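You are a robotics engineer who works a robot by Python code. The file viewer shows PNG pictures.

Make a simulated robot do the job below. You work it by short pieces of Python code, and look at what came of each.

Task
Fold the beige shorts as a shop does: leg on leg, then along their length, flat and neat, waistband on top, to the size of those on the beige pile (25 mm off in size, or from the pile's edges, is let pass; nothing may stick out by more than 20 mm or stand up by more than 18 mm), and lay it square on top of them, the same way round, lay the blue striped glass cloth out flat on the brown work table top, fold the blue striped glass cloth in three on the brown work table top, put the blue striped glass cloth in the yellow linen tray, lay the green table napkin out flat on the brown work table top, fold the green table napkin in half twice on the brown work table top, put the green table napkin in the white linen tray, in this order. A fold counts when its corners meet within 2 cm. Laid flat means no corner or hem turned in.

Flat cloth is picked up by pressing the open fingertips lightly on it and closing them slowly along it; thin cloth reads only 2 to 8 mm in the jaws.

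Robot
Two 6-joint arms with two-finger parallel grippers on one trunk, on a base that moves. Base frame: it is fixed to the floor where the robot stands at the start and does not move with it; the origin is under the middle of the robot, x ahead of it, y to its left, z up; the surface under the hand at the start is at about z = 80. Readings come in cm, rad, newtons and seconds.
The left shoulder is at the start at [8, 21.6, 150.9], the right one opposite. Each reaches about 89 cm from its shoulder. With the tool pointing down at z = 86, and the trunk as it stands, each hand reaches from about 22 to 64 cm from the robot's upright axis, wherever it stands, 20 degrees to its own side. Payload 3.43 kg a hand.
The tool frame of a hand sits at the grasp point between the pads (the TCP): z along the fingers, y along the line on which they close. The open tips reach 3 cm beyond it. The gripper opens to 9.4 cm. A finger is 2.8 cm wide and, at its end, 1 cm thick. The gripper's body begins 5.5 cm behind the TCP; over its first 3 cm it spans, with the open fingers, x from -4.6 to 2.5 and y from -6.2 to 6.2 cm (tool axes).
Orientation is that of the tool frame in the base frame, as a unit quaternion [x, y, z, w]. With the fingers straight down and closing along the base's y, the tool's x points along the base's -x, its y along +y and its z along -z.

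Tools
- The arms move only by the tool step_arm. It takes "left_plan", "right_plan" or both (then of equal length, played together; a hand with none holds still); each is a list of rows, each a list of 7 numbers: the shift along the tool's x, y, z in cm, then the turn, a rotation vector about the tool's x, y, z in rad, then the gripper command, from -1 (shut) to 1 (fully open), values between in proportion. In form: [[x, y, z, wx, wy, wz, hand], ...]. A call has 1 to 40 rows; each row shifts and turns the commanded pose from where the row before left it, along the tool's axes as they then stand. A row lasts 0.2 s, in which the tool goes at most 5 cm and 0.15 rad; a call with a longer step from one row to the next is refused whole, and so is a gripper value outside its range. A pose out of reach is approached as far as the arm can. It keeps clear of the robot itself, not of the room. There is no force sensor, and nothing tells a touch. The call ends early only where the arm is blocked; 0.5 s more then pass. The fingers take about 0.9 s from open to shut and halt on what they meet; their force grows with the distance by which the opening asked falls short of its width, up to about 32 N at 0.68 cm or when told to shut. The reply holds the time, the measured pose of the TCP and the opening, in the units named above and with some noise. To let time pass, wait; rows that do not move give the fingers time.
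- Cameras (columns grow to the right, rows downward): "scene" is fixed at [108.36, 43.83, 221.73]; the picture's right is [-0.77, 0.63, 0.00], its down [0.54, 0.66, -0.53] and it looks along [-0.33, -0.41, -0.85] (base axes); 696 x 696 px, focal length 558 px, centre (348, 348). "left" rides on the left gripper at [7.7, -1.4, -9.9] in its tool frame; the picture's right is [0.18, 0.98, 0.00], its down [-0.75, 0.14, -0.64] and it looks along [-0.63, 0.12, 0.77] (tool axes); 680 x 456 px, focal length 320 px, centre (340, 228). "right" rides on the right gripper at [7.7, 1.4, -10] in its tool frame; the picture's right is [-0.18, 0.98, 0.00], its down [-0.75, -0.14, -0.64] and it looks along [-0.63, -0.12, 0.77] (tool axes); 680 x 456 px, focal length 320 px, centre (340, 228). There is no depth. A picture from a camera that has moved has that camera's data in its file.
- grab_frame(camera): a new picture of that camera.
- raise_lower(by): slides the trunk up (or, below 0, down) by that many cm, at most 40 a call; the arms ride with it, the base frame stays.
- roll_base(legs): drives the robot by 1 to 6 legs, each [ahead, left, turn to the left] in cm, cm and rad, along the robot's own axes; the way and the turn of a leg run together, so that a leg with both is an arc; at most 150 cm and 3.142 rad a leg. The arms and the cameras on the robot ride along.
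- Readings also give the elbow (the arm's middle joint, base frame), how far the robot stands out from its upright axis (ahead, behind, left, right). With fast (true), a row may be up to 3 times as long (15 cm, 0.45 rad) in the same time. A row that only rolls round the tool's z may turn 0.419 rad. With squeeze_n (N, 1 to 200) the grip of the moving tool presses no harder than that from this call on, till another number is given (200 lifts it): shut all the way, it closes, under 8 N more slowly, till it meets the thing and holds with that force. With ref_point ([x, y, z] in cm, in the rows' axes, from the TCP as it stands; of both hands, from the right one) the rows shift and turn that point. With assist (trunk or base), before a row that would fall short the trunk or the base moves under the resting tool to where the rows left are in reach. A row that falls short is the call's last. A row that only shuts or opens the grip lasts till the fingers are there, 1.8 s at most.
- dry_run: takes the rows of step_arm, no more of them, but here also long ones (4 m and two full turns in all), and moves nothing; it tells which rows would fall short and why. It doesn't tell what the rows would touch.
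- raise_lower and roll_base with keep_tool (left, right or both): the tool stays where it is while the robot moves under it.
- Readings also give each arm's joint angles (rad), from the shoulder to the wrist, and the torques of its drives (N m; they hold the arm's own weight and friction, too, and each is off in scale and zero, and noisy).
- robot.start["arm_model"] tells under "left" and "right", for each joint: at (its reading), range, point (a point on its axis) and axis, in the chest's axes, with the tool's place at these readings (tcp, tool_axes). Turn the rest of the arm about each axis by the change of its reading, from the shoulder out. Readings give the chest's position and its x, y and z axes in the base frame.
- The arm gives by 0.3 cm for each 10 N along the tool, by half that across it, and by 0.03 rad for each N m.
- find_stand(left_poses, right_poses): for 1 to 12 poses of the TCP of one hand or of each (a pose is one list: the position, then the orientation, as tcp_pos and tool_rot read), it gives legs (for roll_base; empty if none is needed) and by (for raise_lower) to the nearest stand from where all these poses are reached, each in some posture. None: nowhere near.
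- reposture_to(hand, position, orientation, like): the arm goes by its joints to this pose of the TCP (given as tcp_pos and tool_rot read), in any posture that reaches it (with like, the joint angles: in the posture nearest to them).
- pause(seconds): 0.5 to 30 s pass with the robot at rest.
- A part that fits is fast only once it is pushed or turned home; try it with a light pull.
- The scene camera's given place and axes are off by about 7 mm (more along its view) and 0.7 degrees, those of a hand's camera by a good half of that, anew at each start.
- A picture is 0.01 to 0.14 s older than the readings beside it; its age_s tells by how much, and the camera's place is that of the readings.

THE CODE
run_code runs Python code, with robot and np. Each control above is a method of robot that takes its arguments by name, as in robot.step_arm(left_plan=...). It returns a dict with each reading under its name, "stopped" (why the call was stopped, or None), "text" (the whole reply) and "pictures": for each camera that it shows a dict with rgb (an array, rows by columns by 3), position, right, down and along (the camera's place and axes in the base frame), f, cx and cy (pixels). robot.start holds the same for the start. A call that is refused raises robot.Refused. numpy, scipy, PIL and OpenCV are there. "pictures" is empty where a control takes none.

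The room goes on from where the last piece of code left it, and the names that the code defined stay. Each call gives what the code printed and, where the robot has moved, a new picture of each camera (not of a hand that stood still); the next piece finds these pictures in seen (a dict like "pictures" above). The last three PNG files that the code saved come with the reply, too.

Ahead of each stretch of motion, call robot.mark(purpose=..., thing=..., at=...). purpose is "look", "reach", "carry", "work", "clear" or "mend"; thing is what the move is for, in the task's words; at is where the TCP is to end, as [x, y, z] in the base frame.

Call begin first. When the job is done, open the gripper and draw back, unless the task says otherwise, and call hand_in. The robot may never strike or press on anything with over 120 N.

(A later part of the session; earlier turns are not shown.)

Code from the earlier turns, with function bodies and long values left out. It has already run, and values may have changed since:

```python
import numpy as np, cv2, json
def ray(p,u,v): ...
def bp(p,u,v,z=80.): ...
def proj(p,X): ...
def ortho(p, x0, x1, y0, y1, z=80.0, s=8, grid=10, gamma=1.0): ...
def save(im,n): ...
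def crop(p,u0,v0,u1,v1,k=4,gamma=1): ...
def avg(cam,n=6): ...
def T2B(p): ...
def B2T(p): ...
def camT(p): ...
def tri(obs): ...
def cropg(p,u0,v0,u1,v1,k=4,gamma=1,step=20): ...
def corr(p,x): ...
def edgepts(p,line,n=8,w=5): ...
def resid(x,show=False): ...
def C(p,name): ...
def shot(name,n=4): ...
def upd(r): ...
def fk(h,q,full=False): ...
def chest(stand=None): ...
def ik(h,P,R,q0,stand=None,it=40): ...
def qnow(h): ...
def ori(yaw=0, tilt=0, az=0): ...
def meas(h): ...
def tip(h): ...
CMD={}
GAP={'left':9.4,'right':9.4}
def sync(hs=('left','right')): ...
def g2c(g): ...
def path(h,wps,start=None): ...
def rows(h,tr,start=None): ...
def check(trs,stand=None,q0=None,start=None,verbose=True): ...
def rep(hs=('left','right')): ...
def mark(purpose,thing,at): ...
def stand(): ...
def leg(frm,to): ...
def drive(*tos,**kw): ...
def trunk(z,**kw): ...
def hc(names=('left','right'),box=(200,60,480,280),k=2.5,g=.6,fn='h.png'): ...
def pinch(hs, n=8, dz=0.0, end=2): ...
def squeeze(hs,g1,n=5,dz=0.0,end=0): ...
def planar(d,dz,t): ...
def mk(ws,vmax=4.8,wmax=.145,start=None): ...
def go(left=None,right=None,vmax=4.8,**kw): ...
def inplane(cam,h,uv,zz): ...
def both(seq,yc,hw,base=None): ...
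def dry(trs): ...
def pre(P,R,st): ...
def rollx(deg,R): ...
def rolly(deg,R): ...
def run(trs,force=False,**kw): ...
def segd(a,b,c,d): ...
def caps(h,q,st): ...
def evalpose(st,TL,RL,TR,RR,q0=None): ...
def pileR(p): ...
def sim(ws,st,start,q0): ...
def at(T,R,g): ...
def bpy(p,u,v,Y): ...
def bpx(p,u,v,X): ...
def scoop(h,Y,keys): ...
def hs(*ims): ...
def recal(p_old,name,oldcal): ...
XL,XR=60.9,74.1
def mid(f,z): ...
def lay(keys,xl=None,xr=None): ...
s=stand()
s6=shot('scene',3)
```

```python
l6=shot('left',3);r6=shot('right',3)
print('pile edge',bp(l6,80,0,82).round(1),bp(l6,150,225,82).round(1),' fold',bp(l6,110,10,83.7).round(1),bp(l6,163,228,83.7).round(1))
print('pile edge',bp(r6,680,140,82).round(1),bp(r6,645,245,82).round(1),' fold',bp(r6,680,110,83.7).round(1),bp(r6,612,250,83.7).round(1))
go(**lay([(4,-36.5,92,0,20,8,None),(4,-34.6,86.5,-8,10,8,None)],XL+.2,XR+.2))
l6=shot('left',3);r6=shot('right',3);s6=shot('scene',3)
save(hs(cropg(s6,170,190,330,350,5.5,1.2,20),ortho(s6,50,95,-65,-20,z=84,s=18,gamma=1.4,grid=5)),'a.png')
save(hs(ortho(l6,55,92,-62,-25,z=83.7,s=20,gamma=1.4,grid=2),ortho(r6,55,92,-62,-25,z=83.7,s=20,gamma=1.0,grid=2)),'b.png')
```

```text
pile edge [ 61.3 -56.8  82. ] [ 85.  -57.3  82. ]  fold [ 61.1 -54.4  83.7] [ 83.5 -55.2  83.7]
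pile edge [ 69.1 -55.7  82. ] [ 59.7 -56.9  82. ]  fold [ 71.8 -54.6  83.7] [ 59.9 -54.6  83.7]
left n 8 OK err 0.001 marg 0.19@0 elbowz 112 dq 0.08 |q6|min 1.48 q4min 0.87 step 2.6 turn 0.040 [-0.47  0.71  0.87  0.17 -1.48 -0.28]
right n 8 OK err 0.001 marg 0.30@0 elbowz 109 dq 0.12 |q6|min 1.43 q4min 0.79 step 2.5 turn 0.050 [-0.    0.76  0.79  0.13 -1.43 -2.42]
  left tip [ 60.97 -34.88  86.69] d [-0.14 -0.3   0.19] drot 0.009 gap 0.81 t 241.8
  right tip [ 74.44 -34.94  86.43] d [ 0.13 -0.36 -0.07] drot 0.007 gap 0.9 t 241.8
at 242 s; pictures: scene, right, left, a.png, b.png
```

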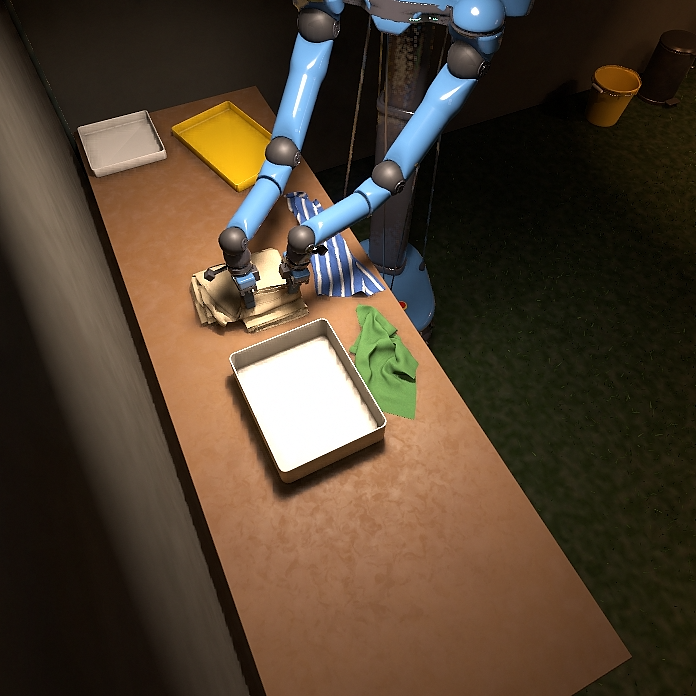

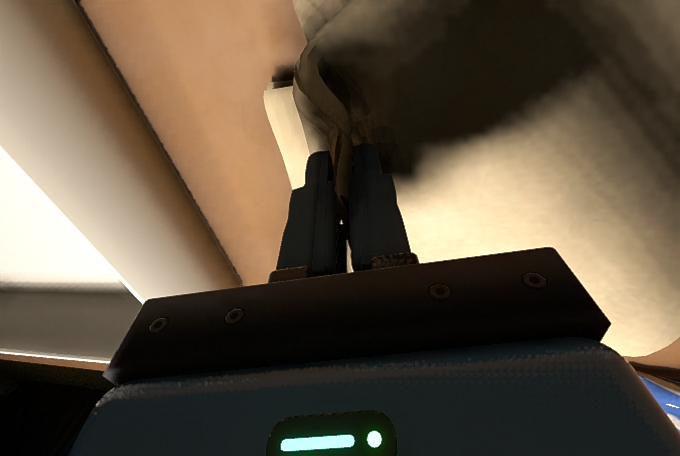

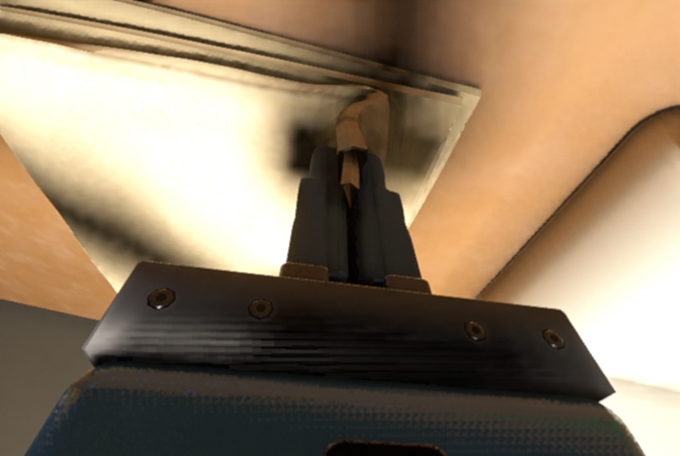

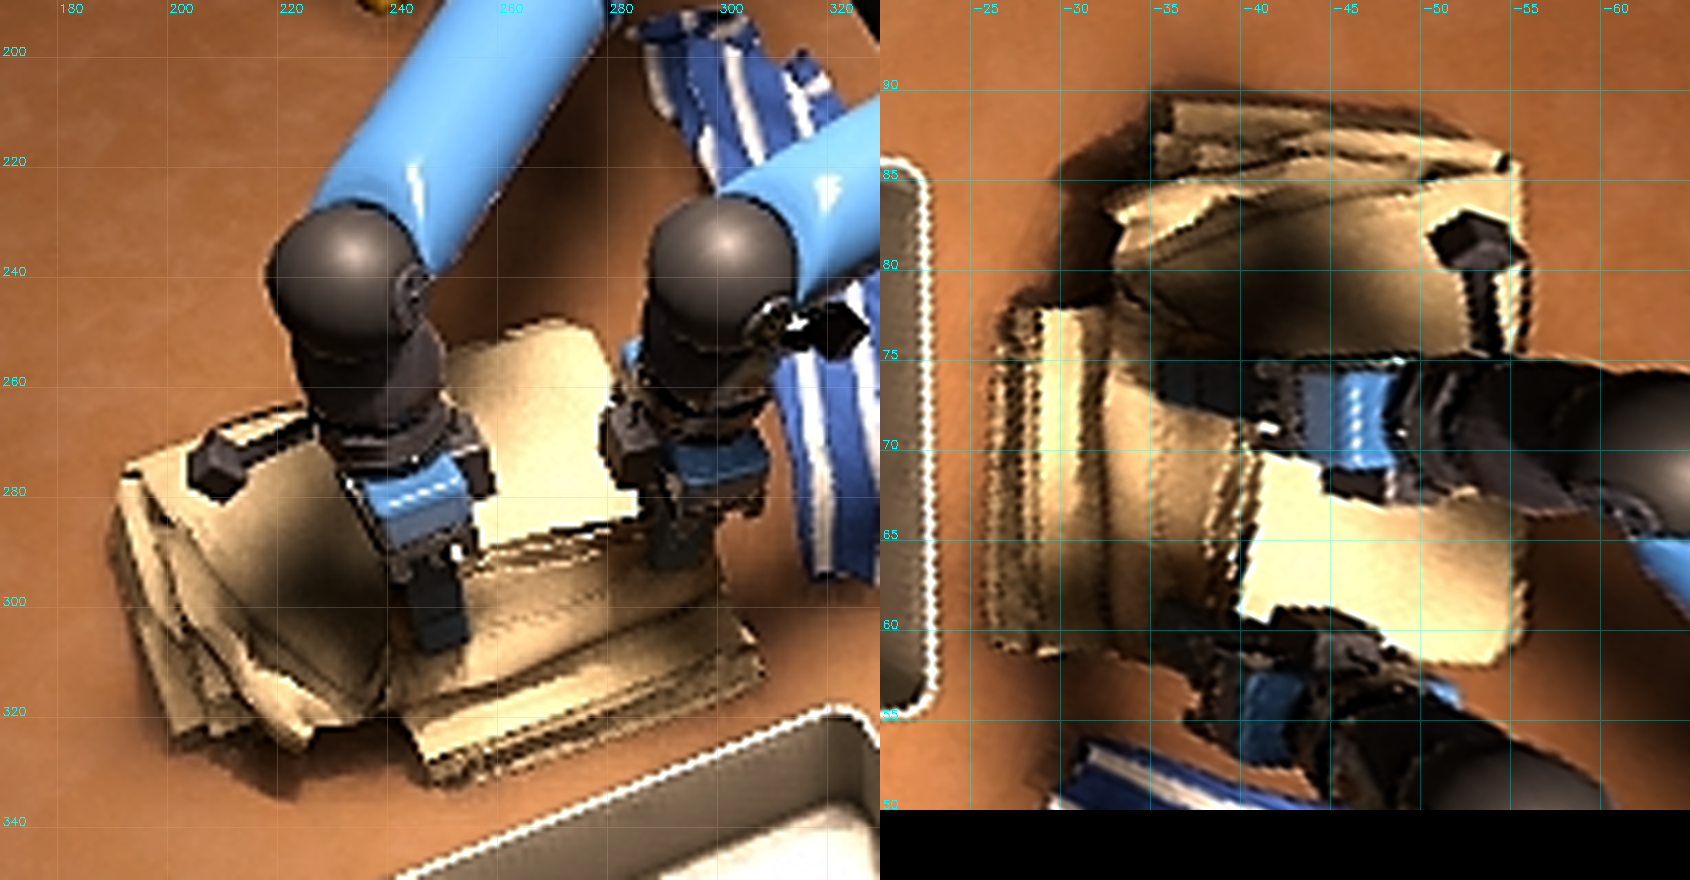

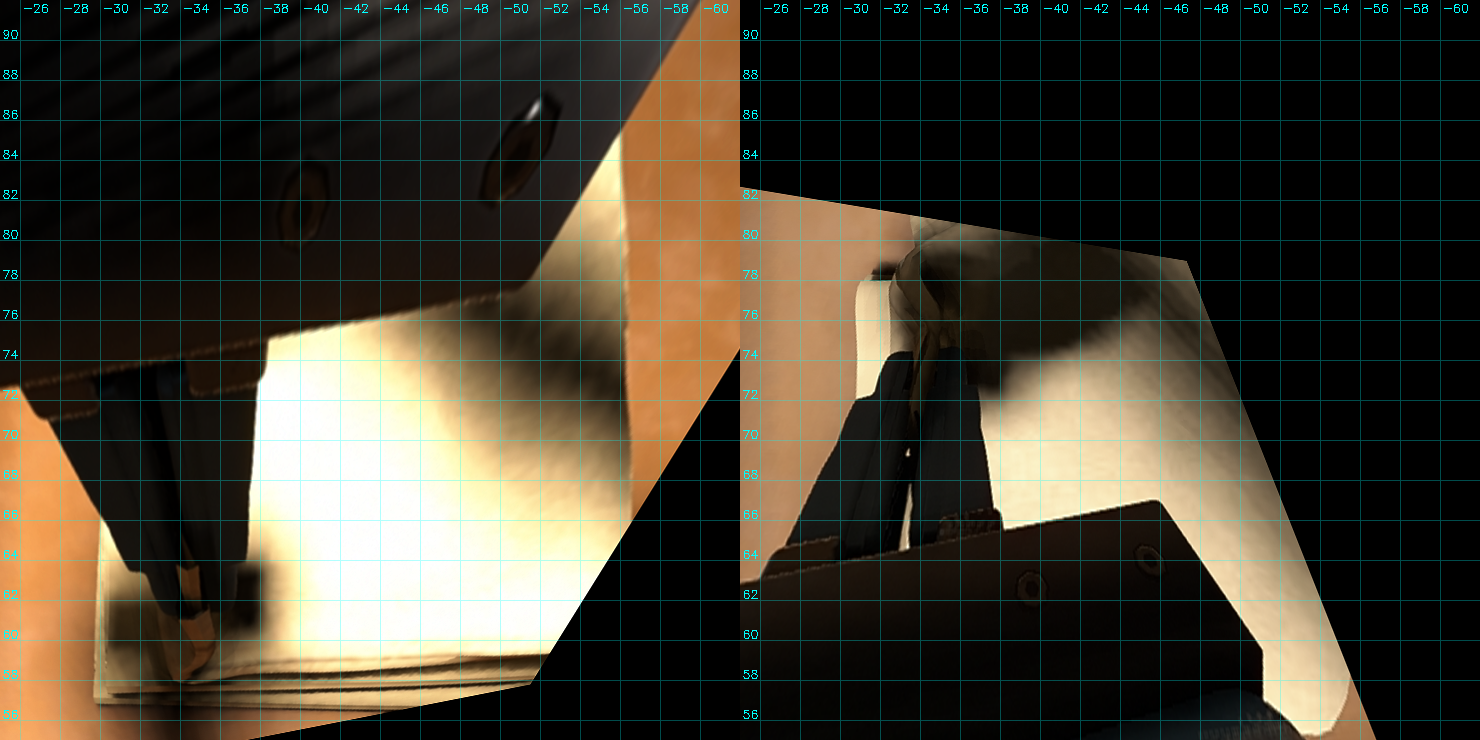

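```python
sync();s=stand()
q0={h:qnow(h) for h in('left','right')}
for zt in(138,146):
  for Y,z,p,p2,e in[(-52,107,12,36,12),(-56,106,14,40,14),(-61,110,20,48,16),(-63,108,18,46,16)]:
    o,cl=evalpose((s[0],s[1],np.degrees(s[2]),zt),[61.2,Y,z],rolly(e,pileR(p)[0]),[74.4,Y,z],pileR(p2)[1],q0)
    print(zt,Y,z,'L %.2f'%o['left'][0],o['left'][1].round(1),'R %.2f'%o['right'][0],o['right'][1].round(1),'clear %.1f'%cl)
```

```text
138 -52 107 L -0.00 [-0.9  0.8  1.4 -0.3 -2.   0.1] R 0.00 [ 0.4  0.5  1.8  0.7 -2.  -2.5] clear 3.9
138 -56 106 L 0.01 [-1.   0.8  1.4 -0.3 -2.   0.2] R 0.00 [ 0.6  0.4  1.9  0.8 -2.  -2.5] clear 3.5
138 -61 110 L 0.01 [-1.1  0.8  1.3 -0.5 -2.   0.2] R -0.04 [ 0.7  0.4  1.9  1.  -2.  -2.5] clear 3.2
138 -63 108 L 0.06 [-1.1  0.8  1.3 -0.4 -1.9  0.3] R -0.05 [ 0.8  0.4  1.9  1.  -2.1 -2.6] clear 2.3
146 -52 107 L 0.19 [-0.9  0.7  1.3 -0.3 -1.8  0.1] R 0.18 [ 0.4  0.4  1.7  0.6 -1.8 -2.6] clear 4.5
146 -56 106 L 0.22 [-1.   0.7  1.3 -0.3 -1.8  0.2] R 0.18 [ 0.6  0.3  1.7  0.7 -1.8 -2.7] clear 4.0
146 -61 110 L 0.18 [-1.1  0.8  1.2 -0.4 -1.8  0.3] R 0.03 [ 0.7  0.3  1.8  0.9 -1.9 -2.7] clear 2.7
146 -63 108 L 0.23 [-1.1  0.8  1.2 -0.4 -1.8  0.3] R 0.01 [ 0.8  0.3  1.8  0.9 -1.9 -2.8] clear 2.0
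at 242 s; pictures: none, as the robot has not moved
```

```python
mark('mend','beige shorts (centre them on the pile)',[61,-62,113])
go(**lay([(4,-38,92.5,0,20,9,None),(4,-47,98,8,32,11,None)],XL+.2,XR+.2))
trunk(146)
go(**lay([(4,-56,109,15,44,13,None),(5,-62,110.5,20,52,14,None)],XL+.8,XR+.8))
s6=shot('scene',3)
save(hs(cropg(s6,170,190,330,350,5.5,1.2,20),ortho(s6,50,95,-65,-20,z=83.3,s=18,gamma=1.4,grid=5)),'a.png')
```

```text
left n 8 OK err 0.000 marg 0.20@7 elbowz 111 dq 0.08 |q6|min 1.51 q4min 0.93 step 3.6 turn 0.042 [-0.8   0.65  1.34 -0.16 -1.8   0.03]
right n 8 OK err 0.000 marg 0.23@7 elbowz 107 dq 0.14 |q6|min 1.44 q4min 0.85 step 3.6 turn 0.061 [ 0.32  0.42  1.63  0.52 -1.78 -2.55]
  left tip [ 61.14 -46.86  98.33] d [0.05 0.17 0.33] drot 0.010 gap 0.81 t 244.5
  right tip [ 74.22 -46.88  98.02] d [-0.08  0.12  0.03] drot 0.005 gap 0.9 t 244.5
trunk 146.1 None
left n 9 OK err 0.001 marg 0.17@6 elbowz 120 dq 0.07 |q6|min 1.81 q4min 1.14 step 3.3 turn 0.039 [-1.13  0.81  1.14 -0.43 -1.84  0.31]
right n 9 OK err 0.001 marg 0.11@7 elbowz 113 dq 0.09 |q6|min 1.77 q4min 1.65 step 3.3 turn 0.062 [ 0.77  0.32  1.75  0.98 -1.9  -2.75]
left hand would fall short: row 4, 5, 6, 7, 8, 9 (row 4: the arm would meet the robot's body; short by 0.5 cm and 0.0 rad; no clear posture reaches the last pose from here; it does with the base -14.1 cm ahead and -14.1 to the left; with assist the robot looks for a place from which the rows are in reach)
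Traceback (most recent call last):
  File "code80", line 5, in <module>
    go(**lay([(4,-56,109,15,44,13,None),(5,-62,110.5,20,52,14,None)],XL+.8,XR+.8))
    ~~^^^^^^^^^^^^^^^^^^^^^^^^^^^^^^^^^^^^^^^^^^^^^^^^^^^^^^^^^^^^^^^^^^^^^^^^^^^^
  File "code24", line 13, in go
    return run(mk({h:w for h,w in(('left',left),('right',right)) if w is not None},vmax),**kw)
  File "code55", line 7, in run
    if 'every row is in reach' not in d and not force: print(d);raise Exception('dry run')
                                                                ^^^^^^^^^^^^^^^^^^^^^^^^^^
Exception: dry run
at 246 s; pictures: scene, right, left
```

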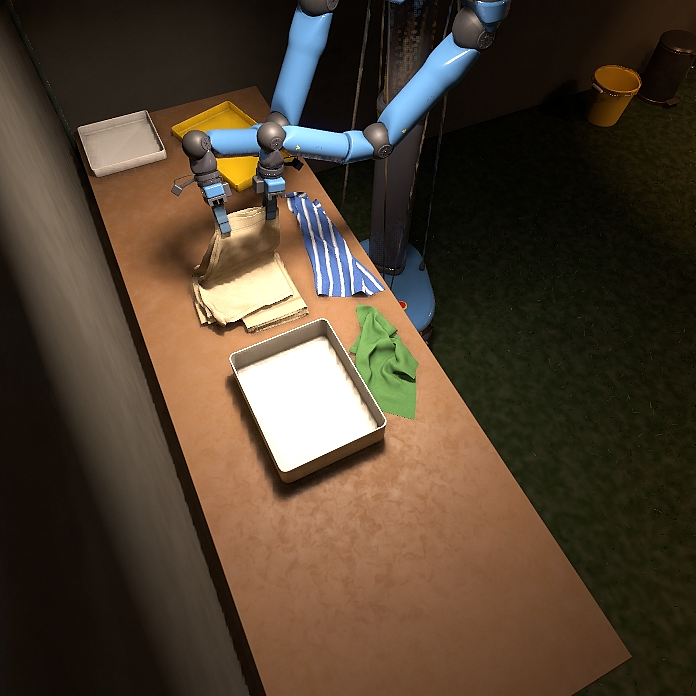

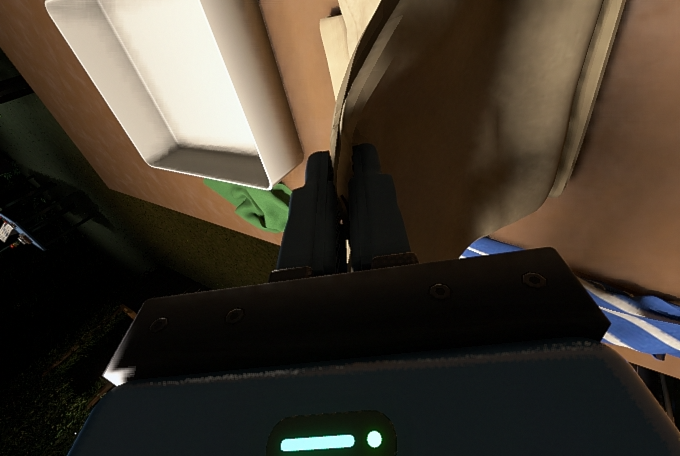

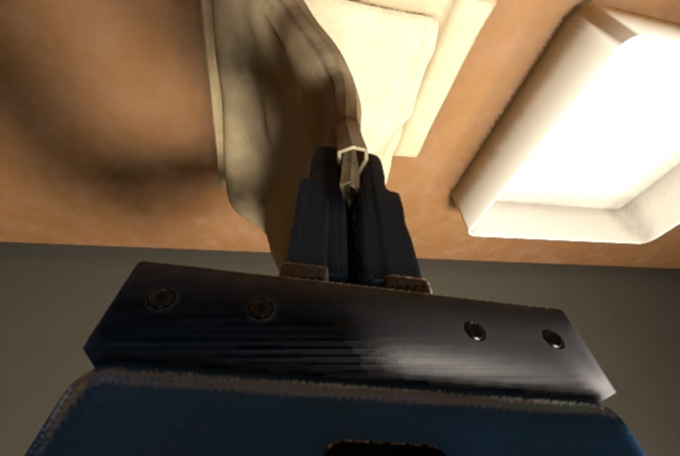

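```python
s=stand();drive((s[0],s[1]-12,np.degrees(s[2])))
go(**lay([(4,-62,110.5,20,44,10,None)],XL+.8,XR+.8))
s6=shot('scene',3)
save(hs(cropg(s6,170,190,330,350,5.5,1.2,20),ortho(s6,50,95,-65,-20,z=83.3,s=18,gamma=1.4,grid=5)),'a.png')
```

```text
drive [[-8.01, -8.94, 0.0]] stopped None stand [  9.8 -79.5] 42.0 deg z 146.0 dt 2.2
left n 4 OK err 0.000 marg 0.12@3 elbowz 120 dq 0.07 |q6|min 1.83 q4min 1.26 step 2.1 turn 0.064 [-0.94  0.75  1.26 -0.4  -1.89  0.09]
right n 4 OK err 0.001 marg 0.21@2 elbowz 114 dq 0.07 |q6|min 1.77 q4min 1.65 step 2.1 turn 0.062 [ 0.47  0.39  1.73  0.76 -1.8  -2.58]
  left tip [ 61.7  -62.27 110.46] d [ 0.   -0.27 -0.04] drot 0.001 gap 0.81 t 250.2
  right tip [ 74.81 -62.18 110.54] d [-0.09 -0.18  0.04] drot 0.003 gap 0.9 t 250.2
at 251 s; pictures: scene, right, left, a.png
```

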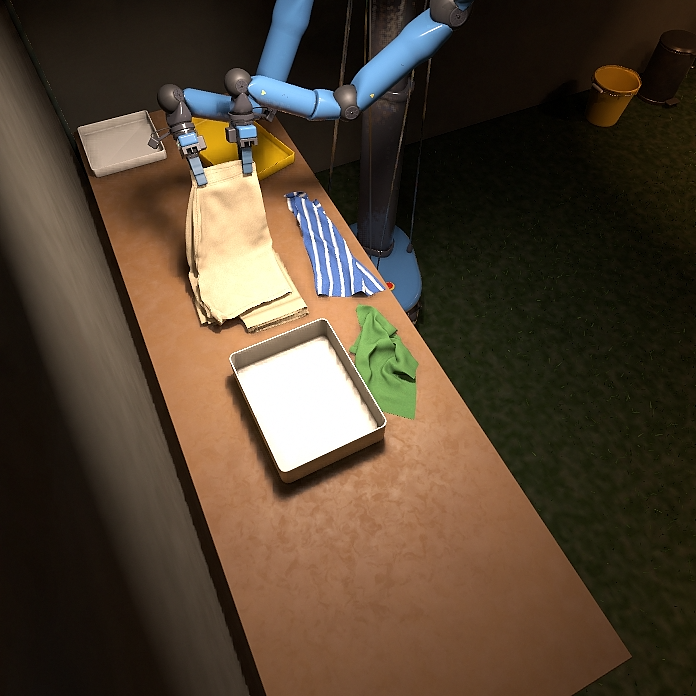

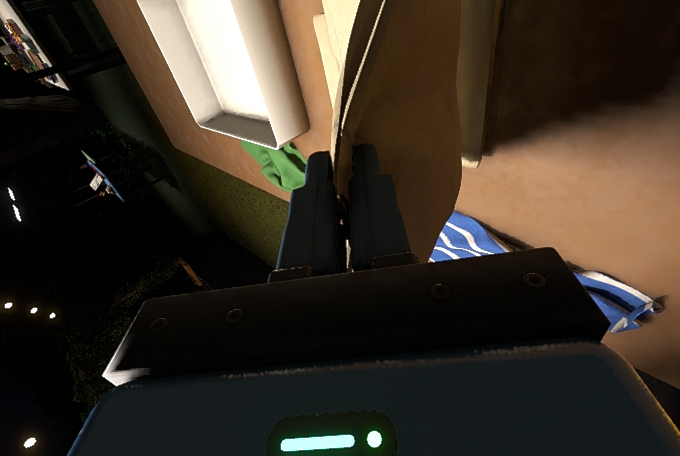

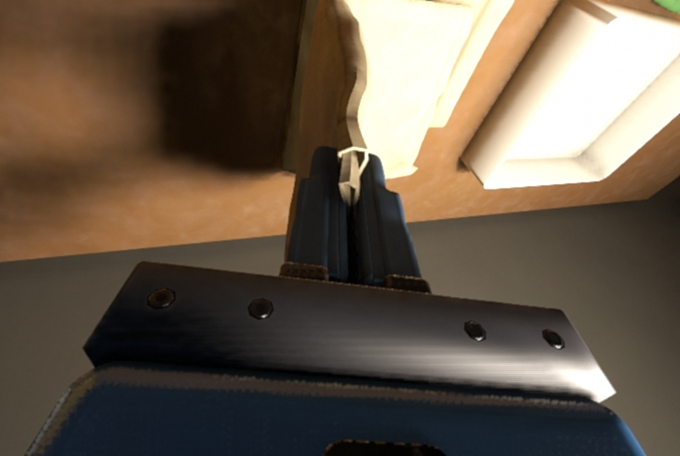

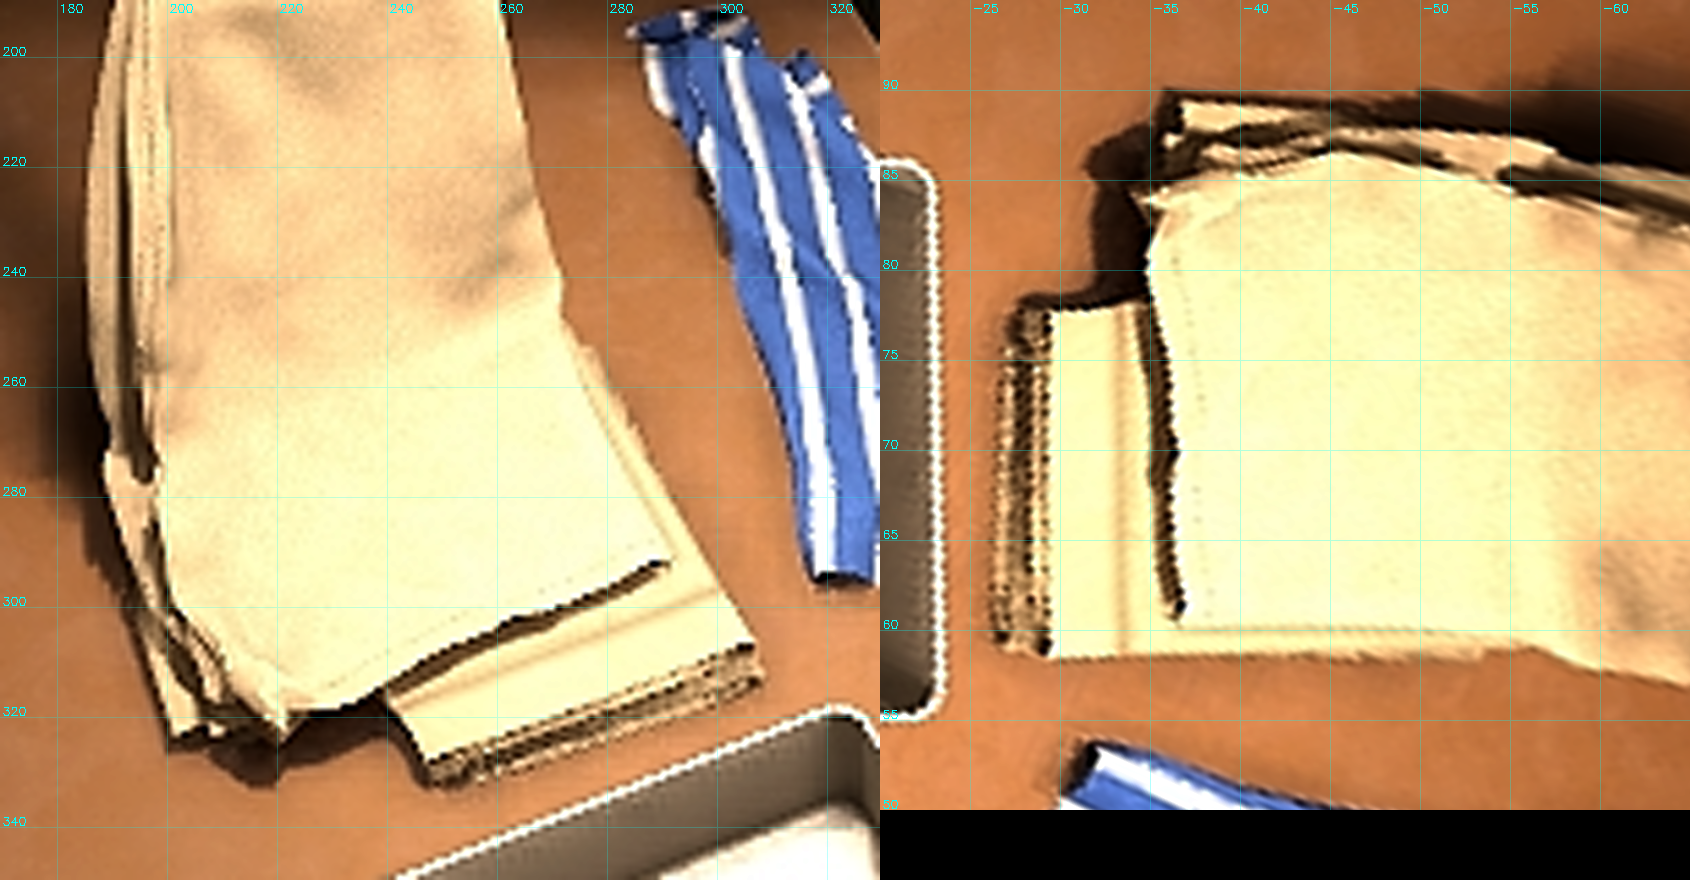

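```python
w=lay([(4,-63,110.5,20,46,11,None)],XL+.8,XR+.9)
w['right']=[(4,[XR+.9,-64.6,110.7],w['right'][0][2],None)]
go(**w)
s6=shot('scene',4)
save(hs(cropg(s6,170,230,330,350,6,1.2,20),ortho(s6,50,95,-65,-20,z=83.3,s=18,gamma=1.4,grid=5)),'a.png')
```

```text
left n 4 OK err 0.000 marg 0.12@0 elbowz 122 dq 0.01 |q6|min 1.88 q4min 1.26 step 0.3 turn 0.005 [-0.95  0.75  1.27 -0.4  -1.88  0.1 ]
right n 4 OK err 0.000 marg 0.19@3 elbowz 114 dq 0.02 |q6|min 1.79 q4min 1.73 step 0.9 turn 0.010 [ 0.53  0.38  1.74  0.81 -1.81 -2.61]
  left tip [ 61.71 -63.31 110.53] d [ 0.02 -0.31  0.03] drot 0.003 gap 0.81 t 252.0
  right tip [ 75.06 -64.76 110.8 ] d [ 0.06 -0.15  0.11] drot 0.006 gap 0.9 t 252.0
at 253 s; pictures: scene, right, left, a.png
```

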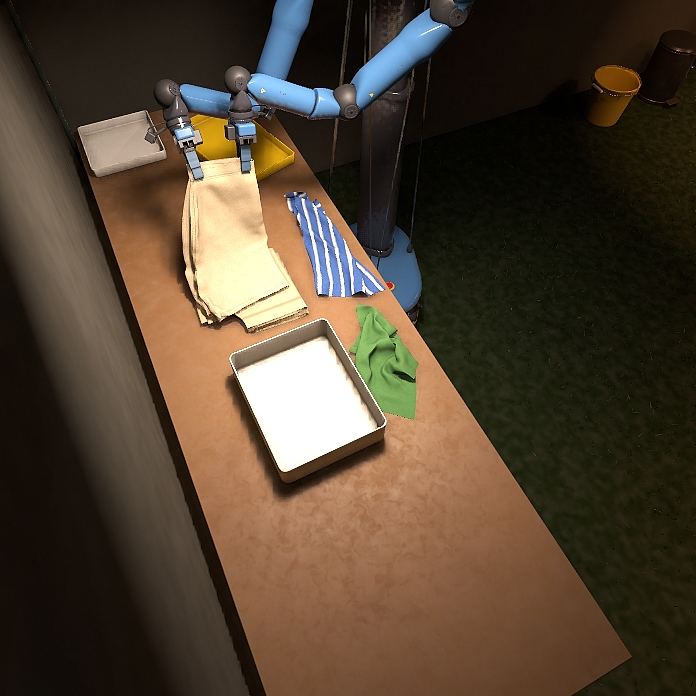

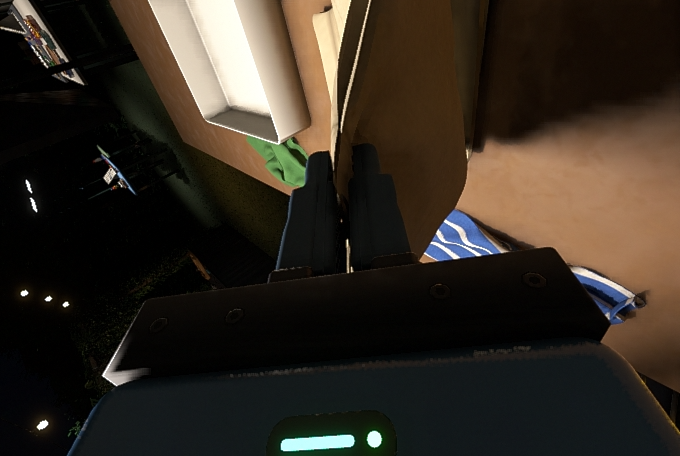

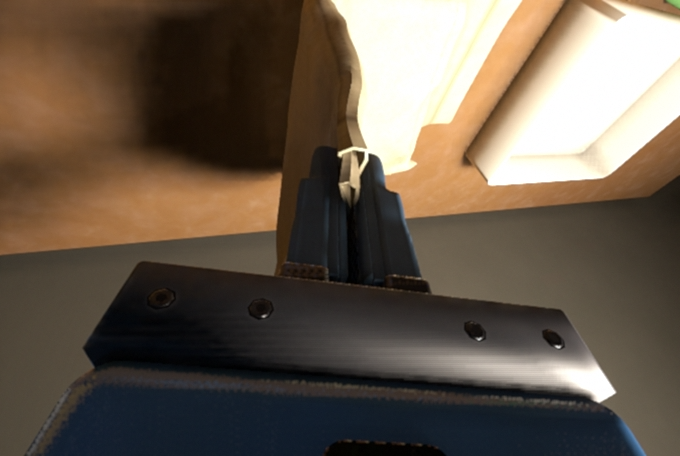

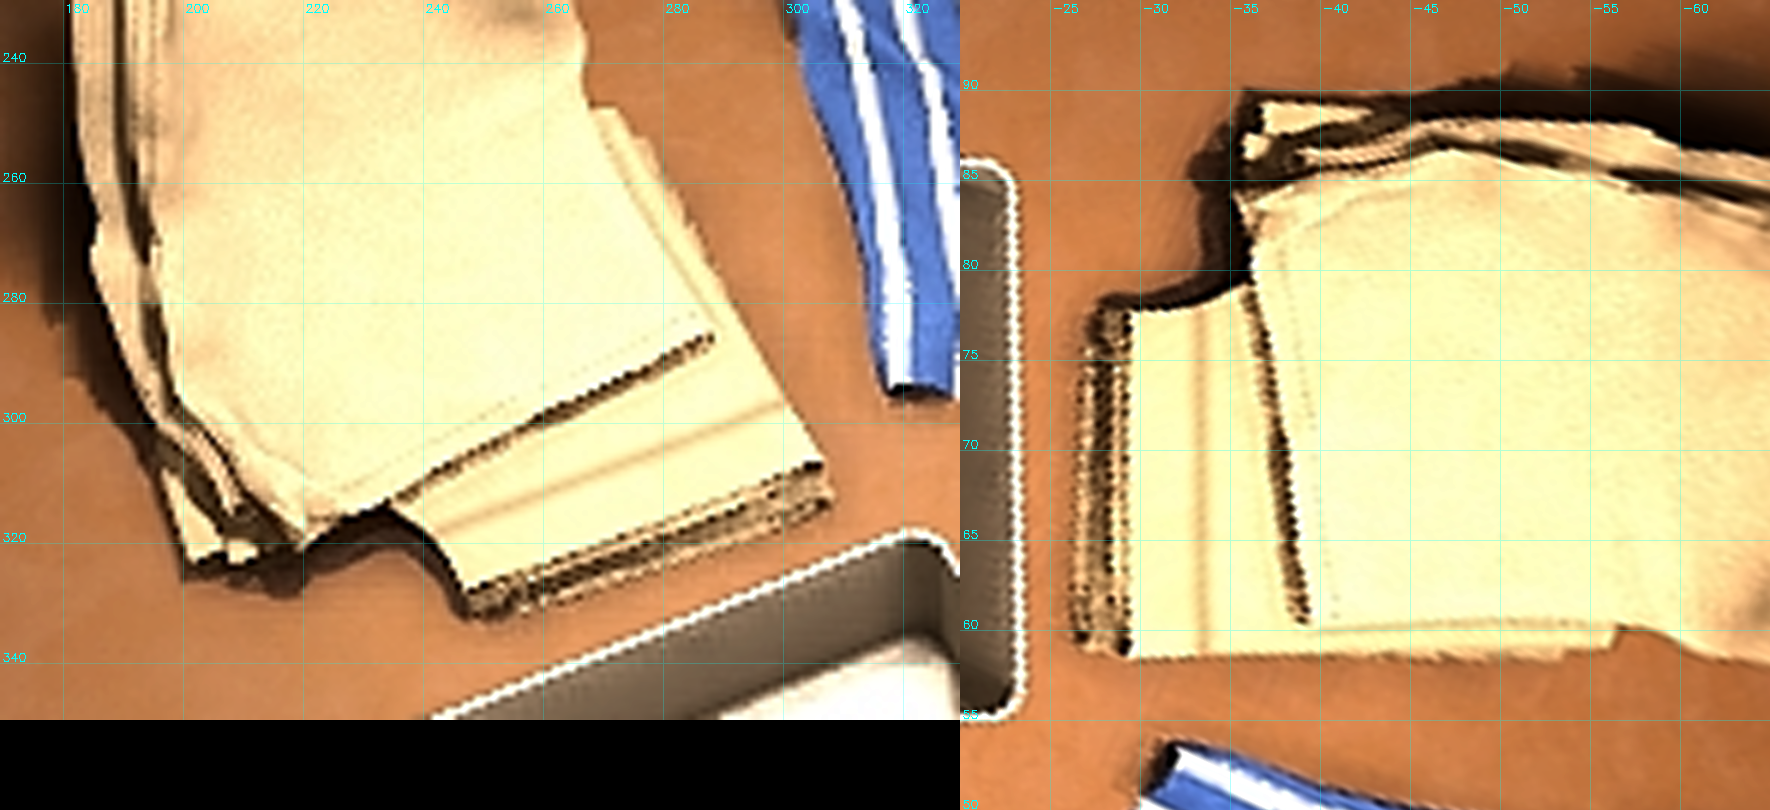

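```python
import inspect
rep()
```

```text
  left tip [ 61.71 -63.31 110.53] d [ 0.02 -0.31  0.03] drot 0.003 gap 0.81 t 252.0
  right tip [ 75.06 -64.76 110.8 ] d [ 0.06 -0.15  0.11] drot 0.006 gap 0.9 t 252.0
at 253 s; pictures: none, as the robot has not moved
```

```python
ps=shot('scene',6)
save(crop(ps,150,0,450,330,3,.8) if False else cv2.resize(ps['rgb'],None,fx=1.6,fy=1.6,interpolation=cv2.INTER_CUBIC),'s.png')
save(ortho(ps,45,100,-85,-15,82.5,s=12,grid=5),'o.png')
pl=shot('left',3);pr=shot('right',3)
save(np.hstack([pl['rgb'],pr['rgb']]),'h.png')
print(stand(),qnow('left') if callable(qnow) else qnow)
print(CMD['left'][0],CMD['right'][0],XL,XR)
```

```text
[  9.71935551 -79.91244351   0.73224437 145.94      ] [-0.96   0.75   1.262 -0.405 -1.881  0.112]
[ 61.16209459 -64.02606043 113.26728346] [ 75.         -66.7580194  112.78397511] 60.9 74.1
at 253 s; pictures: s.png, o.png, h.png
```

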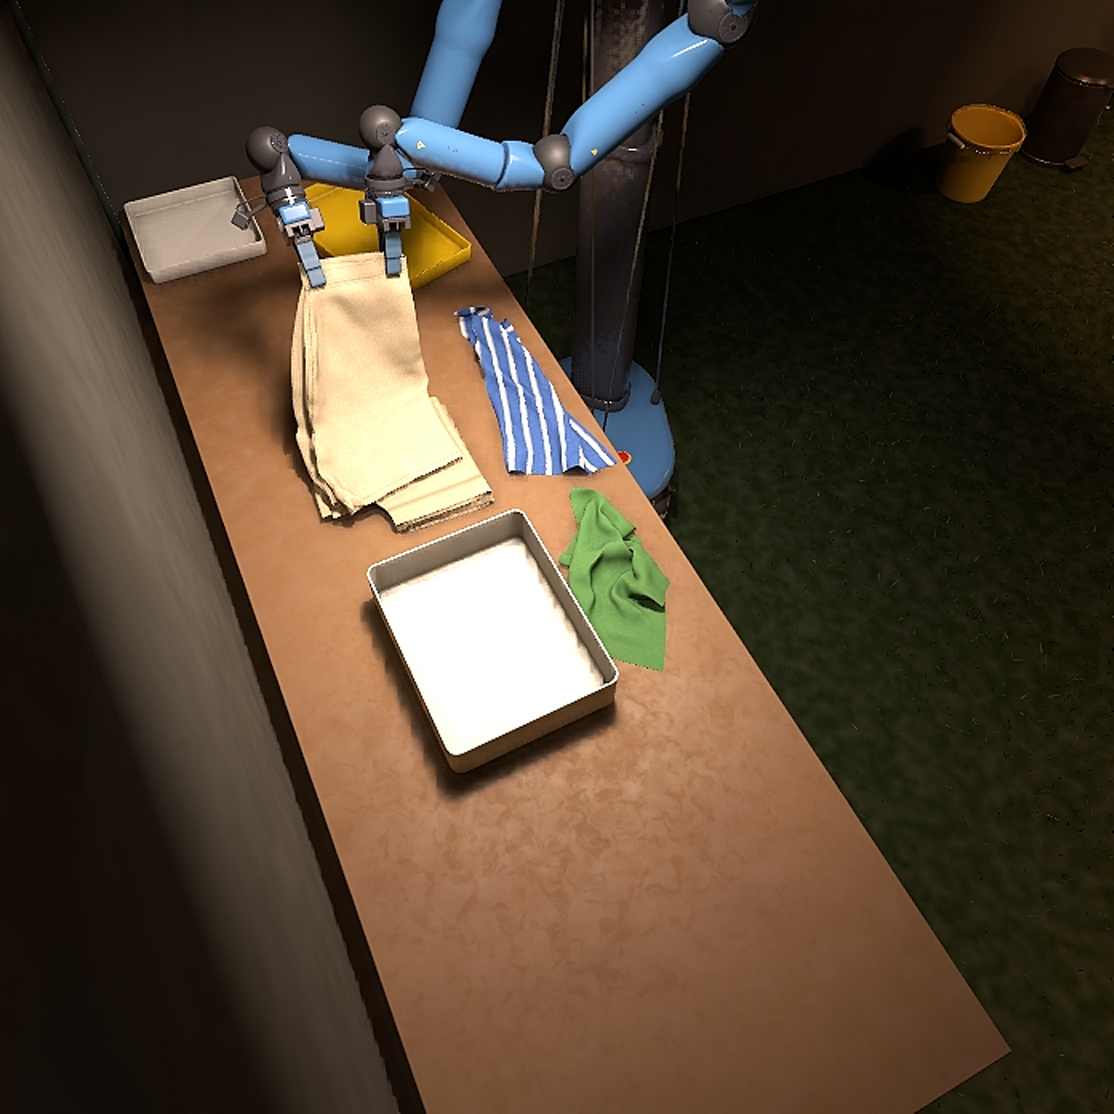

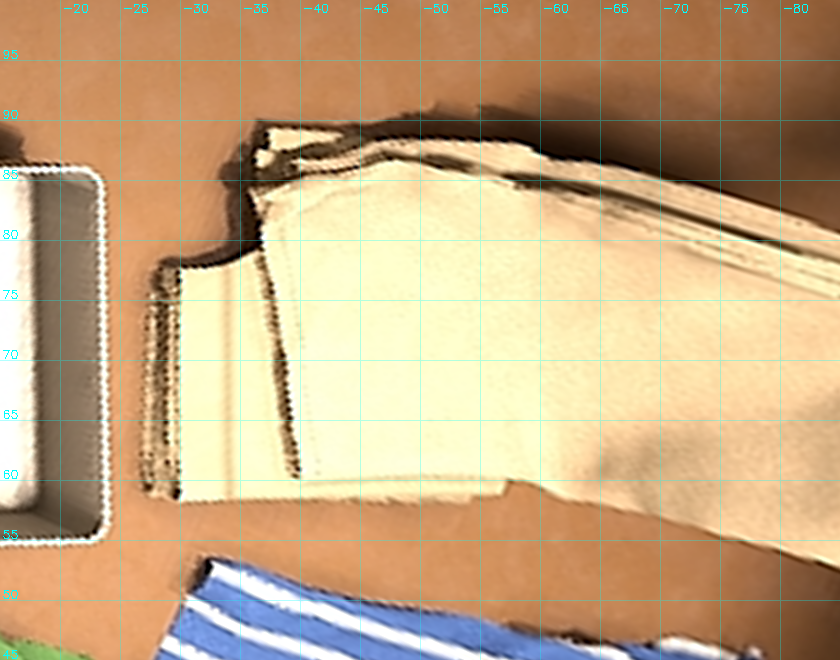

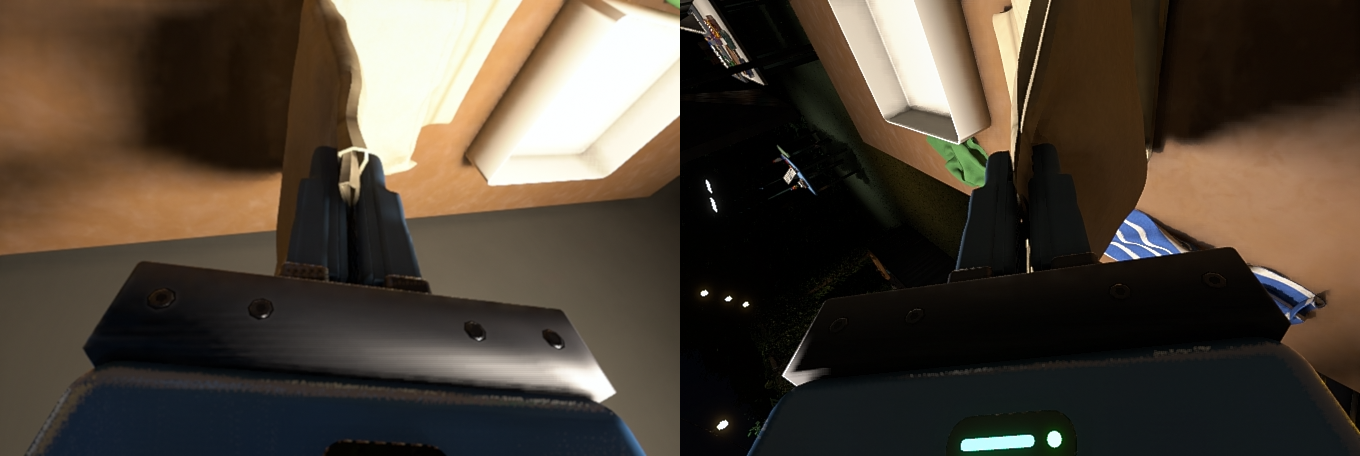

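```python
s=stand();st0=(s[0],s[1],np.degrees(s[2]),s[3])
start={h:(CMD[h][0],CMD[h][1],GAP[h]) for h in('left','right')};q0={h:qnow(h) for h in start}
print(GAP)
A=lay([(4,-57,107,17,39,8,None),(4,-52,105.5,8,30,8,None)],XL+.5,XR+.5)
e1,q1=sim(A,st0,start,q0)
# after trunk -7.5 and base +10
for dY,dz in[(9.5,-7.5),(10.5,-7.5),(11.5,-7.5)]:
    st1=(st0[0],st0[1]+dY,st0[2],st0[3]+dz)
    s1={h:(e1[h][0]+[0,dY,dz],e1[h][1],e1[h][2]) for h in e1}
    B=lay([(4,-38.5,92.5,0,20,8,None),(5,-35.3,86.5,-8,10,8,None)],XL+.2,XR+.2)
    print(st1);e2,q2=sim(B,st1,s1,q1)
```

```text
{'left': np.float64(0.0), 'right': np.float64(0.0)}
left n 8 OK err 0.001 marg 0.13@0 elbowz 121 dq 0.05 |q6|min 1.79 q4min 1.24 step 2.3 turn 0.046 [-0.67  0.7   1.24 -0.13 -1.79 -0.09]
right n 8 OK err 0.001 marg 0.20@0 elbowz 114 dq 0.06 |q6|min 1.68 q4min 1.46 step 2.9 turn 0.046 [ 0.19  0.53  1.46  0.44 -1.68 -2.48]
(np.float64(9.719355507024968), np.float64(-70.41244351493741), np.float64(41.95451177262232), np.float64(138.44))
left n 9 OK err 0.001 marg 0.23@0 elbowz 113 dq 0.08 |q6|min 1.44 q4min 0.77 step 2.3 turn 0.040 [-0.44  0.76  0.77  0.18 -1.44 -0.32]
right n 9 OK err 0.001 marg 0.33@0 elbowz 109 dq 0.14 |q6|min 1.32 q4min 0.58 step 2.3 turn 0.051 [-0.02  0.86  0.58  0.13 -1.32 -2.41]
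(np.float64(9.719355507024968), np.float64(-69.41244351493741), np.float64(41.95451177262232), np.float64(138.44))
left n 9 OK err 0.001 marg 0.23@0 elbowz 113 dq 0.08 |q6|min 1.44 q4min 0.80 step 2.1 turn 0.040 [-0.46  0.74  0.8   0.17 -1.44 -0.3 ]
right n 9 OK err 0.001 marg 0.33@0 elbowz 109 dq 0.13 |q6|min 1.36 q4min 0.67 step 2.1 turn 0.051 [-0.01  0.81  0.67  0.13 -1.36 -2.42]
(np.float64(9.719355507024968), np.float64(-68.41244351493741), np.float64(41.95451177262232), np.float64(138.44))
left n 9 OK err 0.001 marg 0.23@0 elbowz 112 dq 0.08 |q6|min 1.45 q4min 0.82 step 2.0 turn 0.040 [-0.47  0.73  0.82  0.17 -1.45 -0.28]
right n 9 OK err 0.001 marg 0.32@0 elbowz 109 dq 0.12 |q6|min 1.40 q4min 0.74 step 1.9 turn 0.051 [ 0.    0.77  0.74  0.13 -1.4  -2.42]
at 253 s; pictures: none, as the robot has not moved
```

```python
mark('work','beige shorts',[67.5,-42.5,101])
go(**A)
trunk(stand()[3]-6.5)
s=stand();drive((s[0],s[1]+9.3,np.degrees(s[2])))
rep()
ps=shot('scene',6);pl=shot('left',3);pr=shot('right',3)
save(ortho(ps,45,100,-85,-15,82.5,s=12,grid=5),'o.png')
save(np.hstack([pl['rgb'],pr['rgb']]),'h.png')
```

```text
left n 8 OK err 0.001 marg 0.13@0 elbowz 120 dq 0.05 |q6|min 1.79 q4min 1.24 step 2.3 turn 0.046 [-0.67  0.7   1.25 -0.13 -1.79 -0.09]
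right n 8 OK err 0.001 marg 0.20@0 elbowz 114 dq 0.06 |q6|min 1.68 q4min 1.46 step 2.9 turn 0.046 [ 0.19  0.53  1.46  0.44 -1.68 -2.48]
  left tip [ 61.5  -52.2  105.63] d [ 0.09 -0.2   0.13] drot 0.007 gap 0.81 t 254.8
  right tip [ 74.61 -52.38 105.69] d [ 0.01 -0.38  0.19] drot 0.003 gap 0.9 t 254.8
trunk 139.6 None
drive [[6.22, 6.92, 0.0]] stopped None stand [  9.6 -71.1] 41.9 deg z 139.5 dt 1.6
  left tip [ 61.43 -43.38  99.25] d [0. 0. 0.] drot 0.000 gap 0.81 t 257.8
  right tip [ 74.34 -43.56  99.32] d [0. 0. 0.] drot 0.000 gap 0.9 t 257.8
at 258 s; pictures: scene, right, left, o.png, h.png
```

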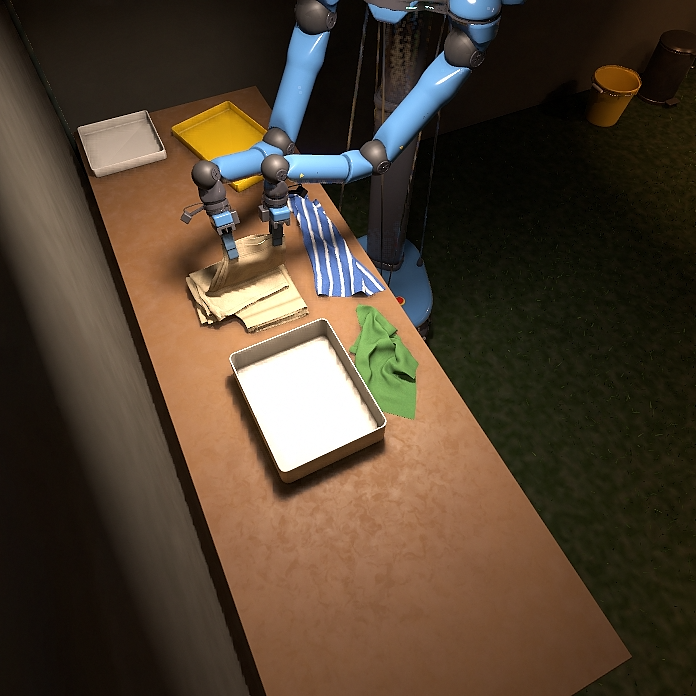

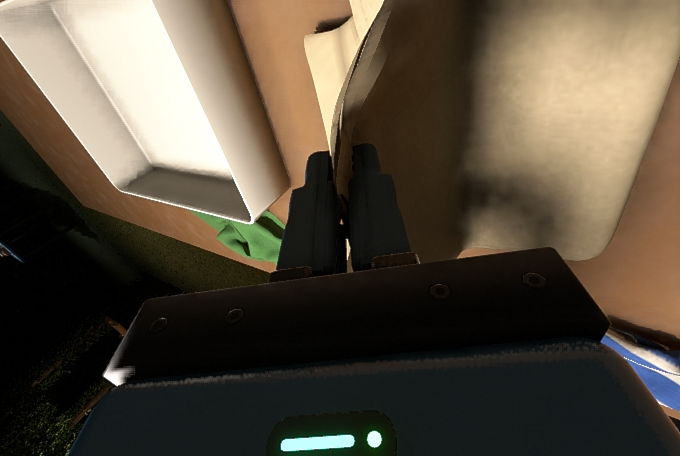

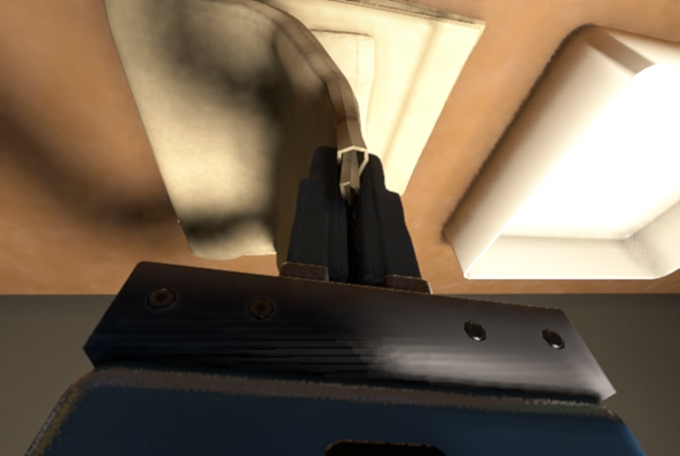

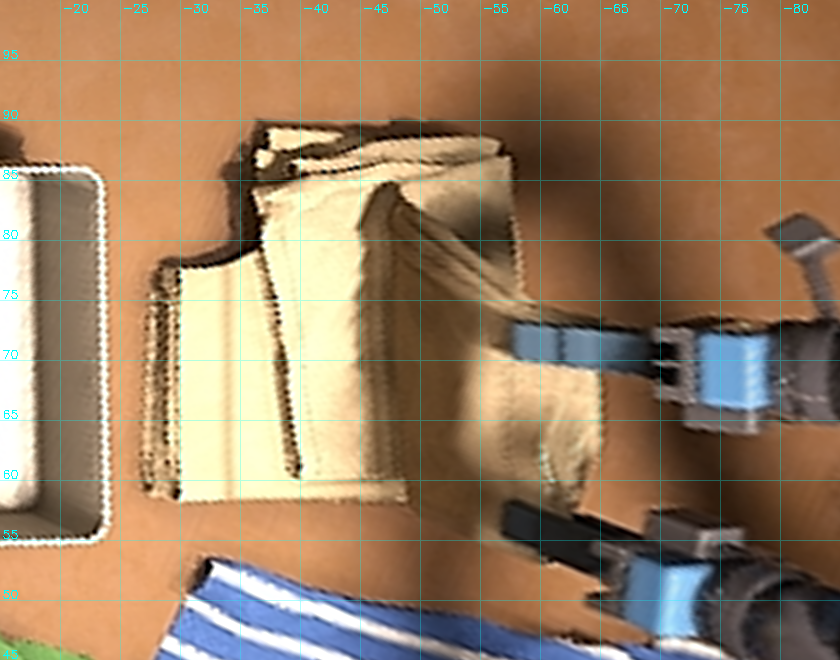

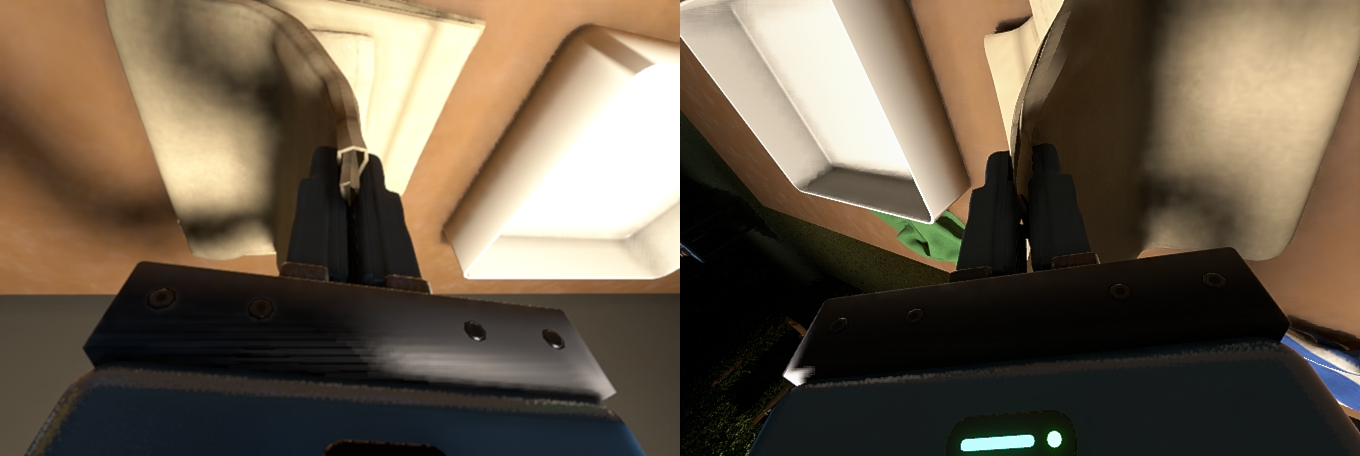

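```python
save(hs(ortho(pl,52,95,-66,-24,83.6,s=12,grid=5,gamma=.7),ortho(pr,52,95,-66,-24,83.6,s=12,grid=5,gamma=.7),ortho(ps,52,95,-66,-24,83.6,s=12,grid=5,gamma=.9)),'o.png')
print(pl['position'],pr['position'])
for u,v in[(106,5),(125,80),(150,150),(178,222),(190,255)]: print('L',bp(pl,u,v,83.6).round(1))
for u,v in[(678,45),(655,110),(630,180),(612,240),(600,258)]: print('R',bp(pr,u,v,83.6).round(1))
```

```text
[ 51.93661146 -46.46550991 110.45681243] [ 82.34213653 -51.00547432 109.94943344]
L [ 61.1 -57.5  83.6]
L [ 66.1 -57.6  83.6]
L [ 72.7 -57.2  83.6]
L [ 82.8 -56.4  83.6]
L [ 89.3 -55.9  83.6]
R [ 75.2 -56.3  83.6]
R [ 71.5 -56.5  83.6]
R [ 66.4 -56.9  83.6]
R [ 60.6 -57.5  83.6]
R [ 58.4 -57.3  83.6]
at 258 s; pictures: o.png
```

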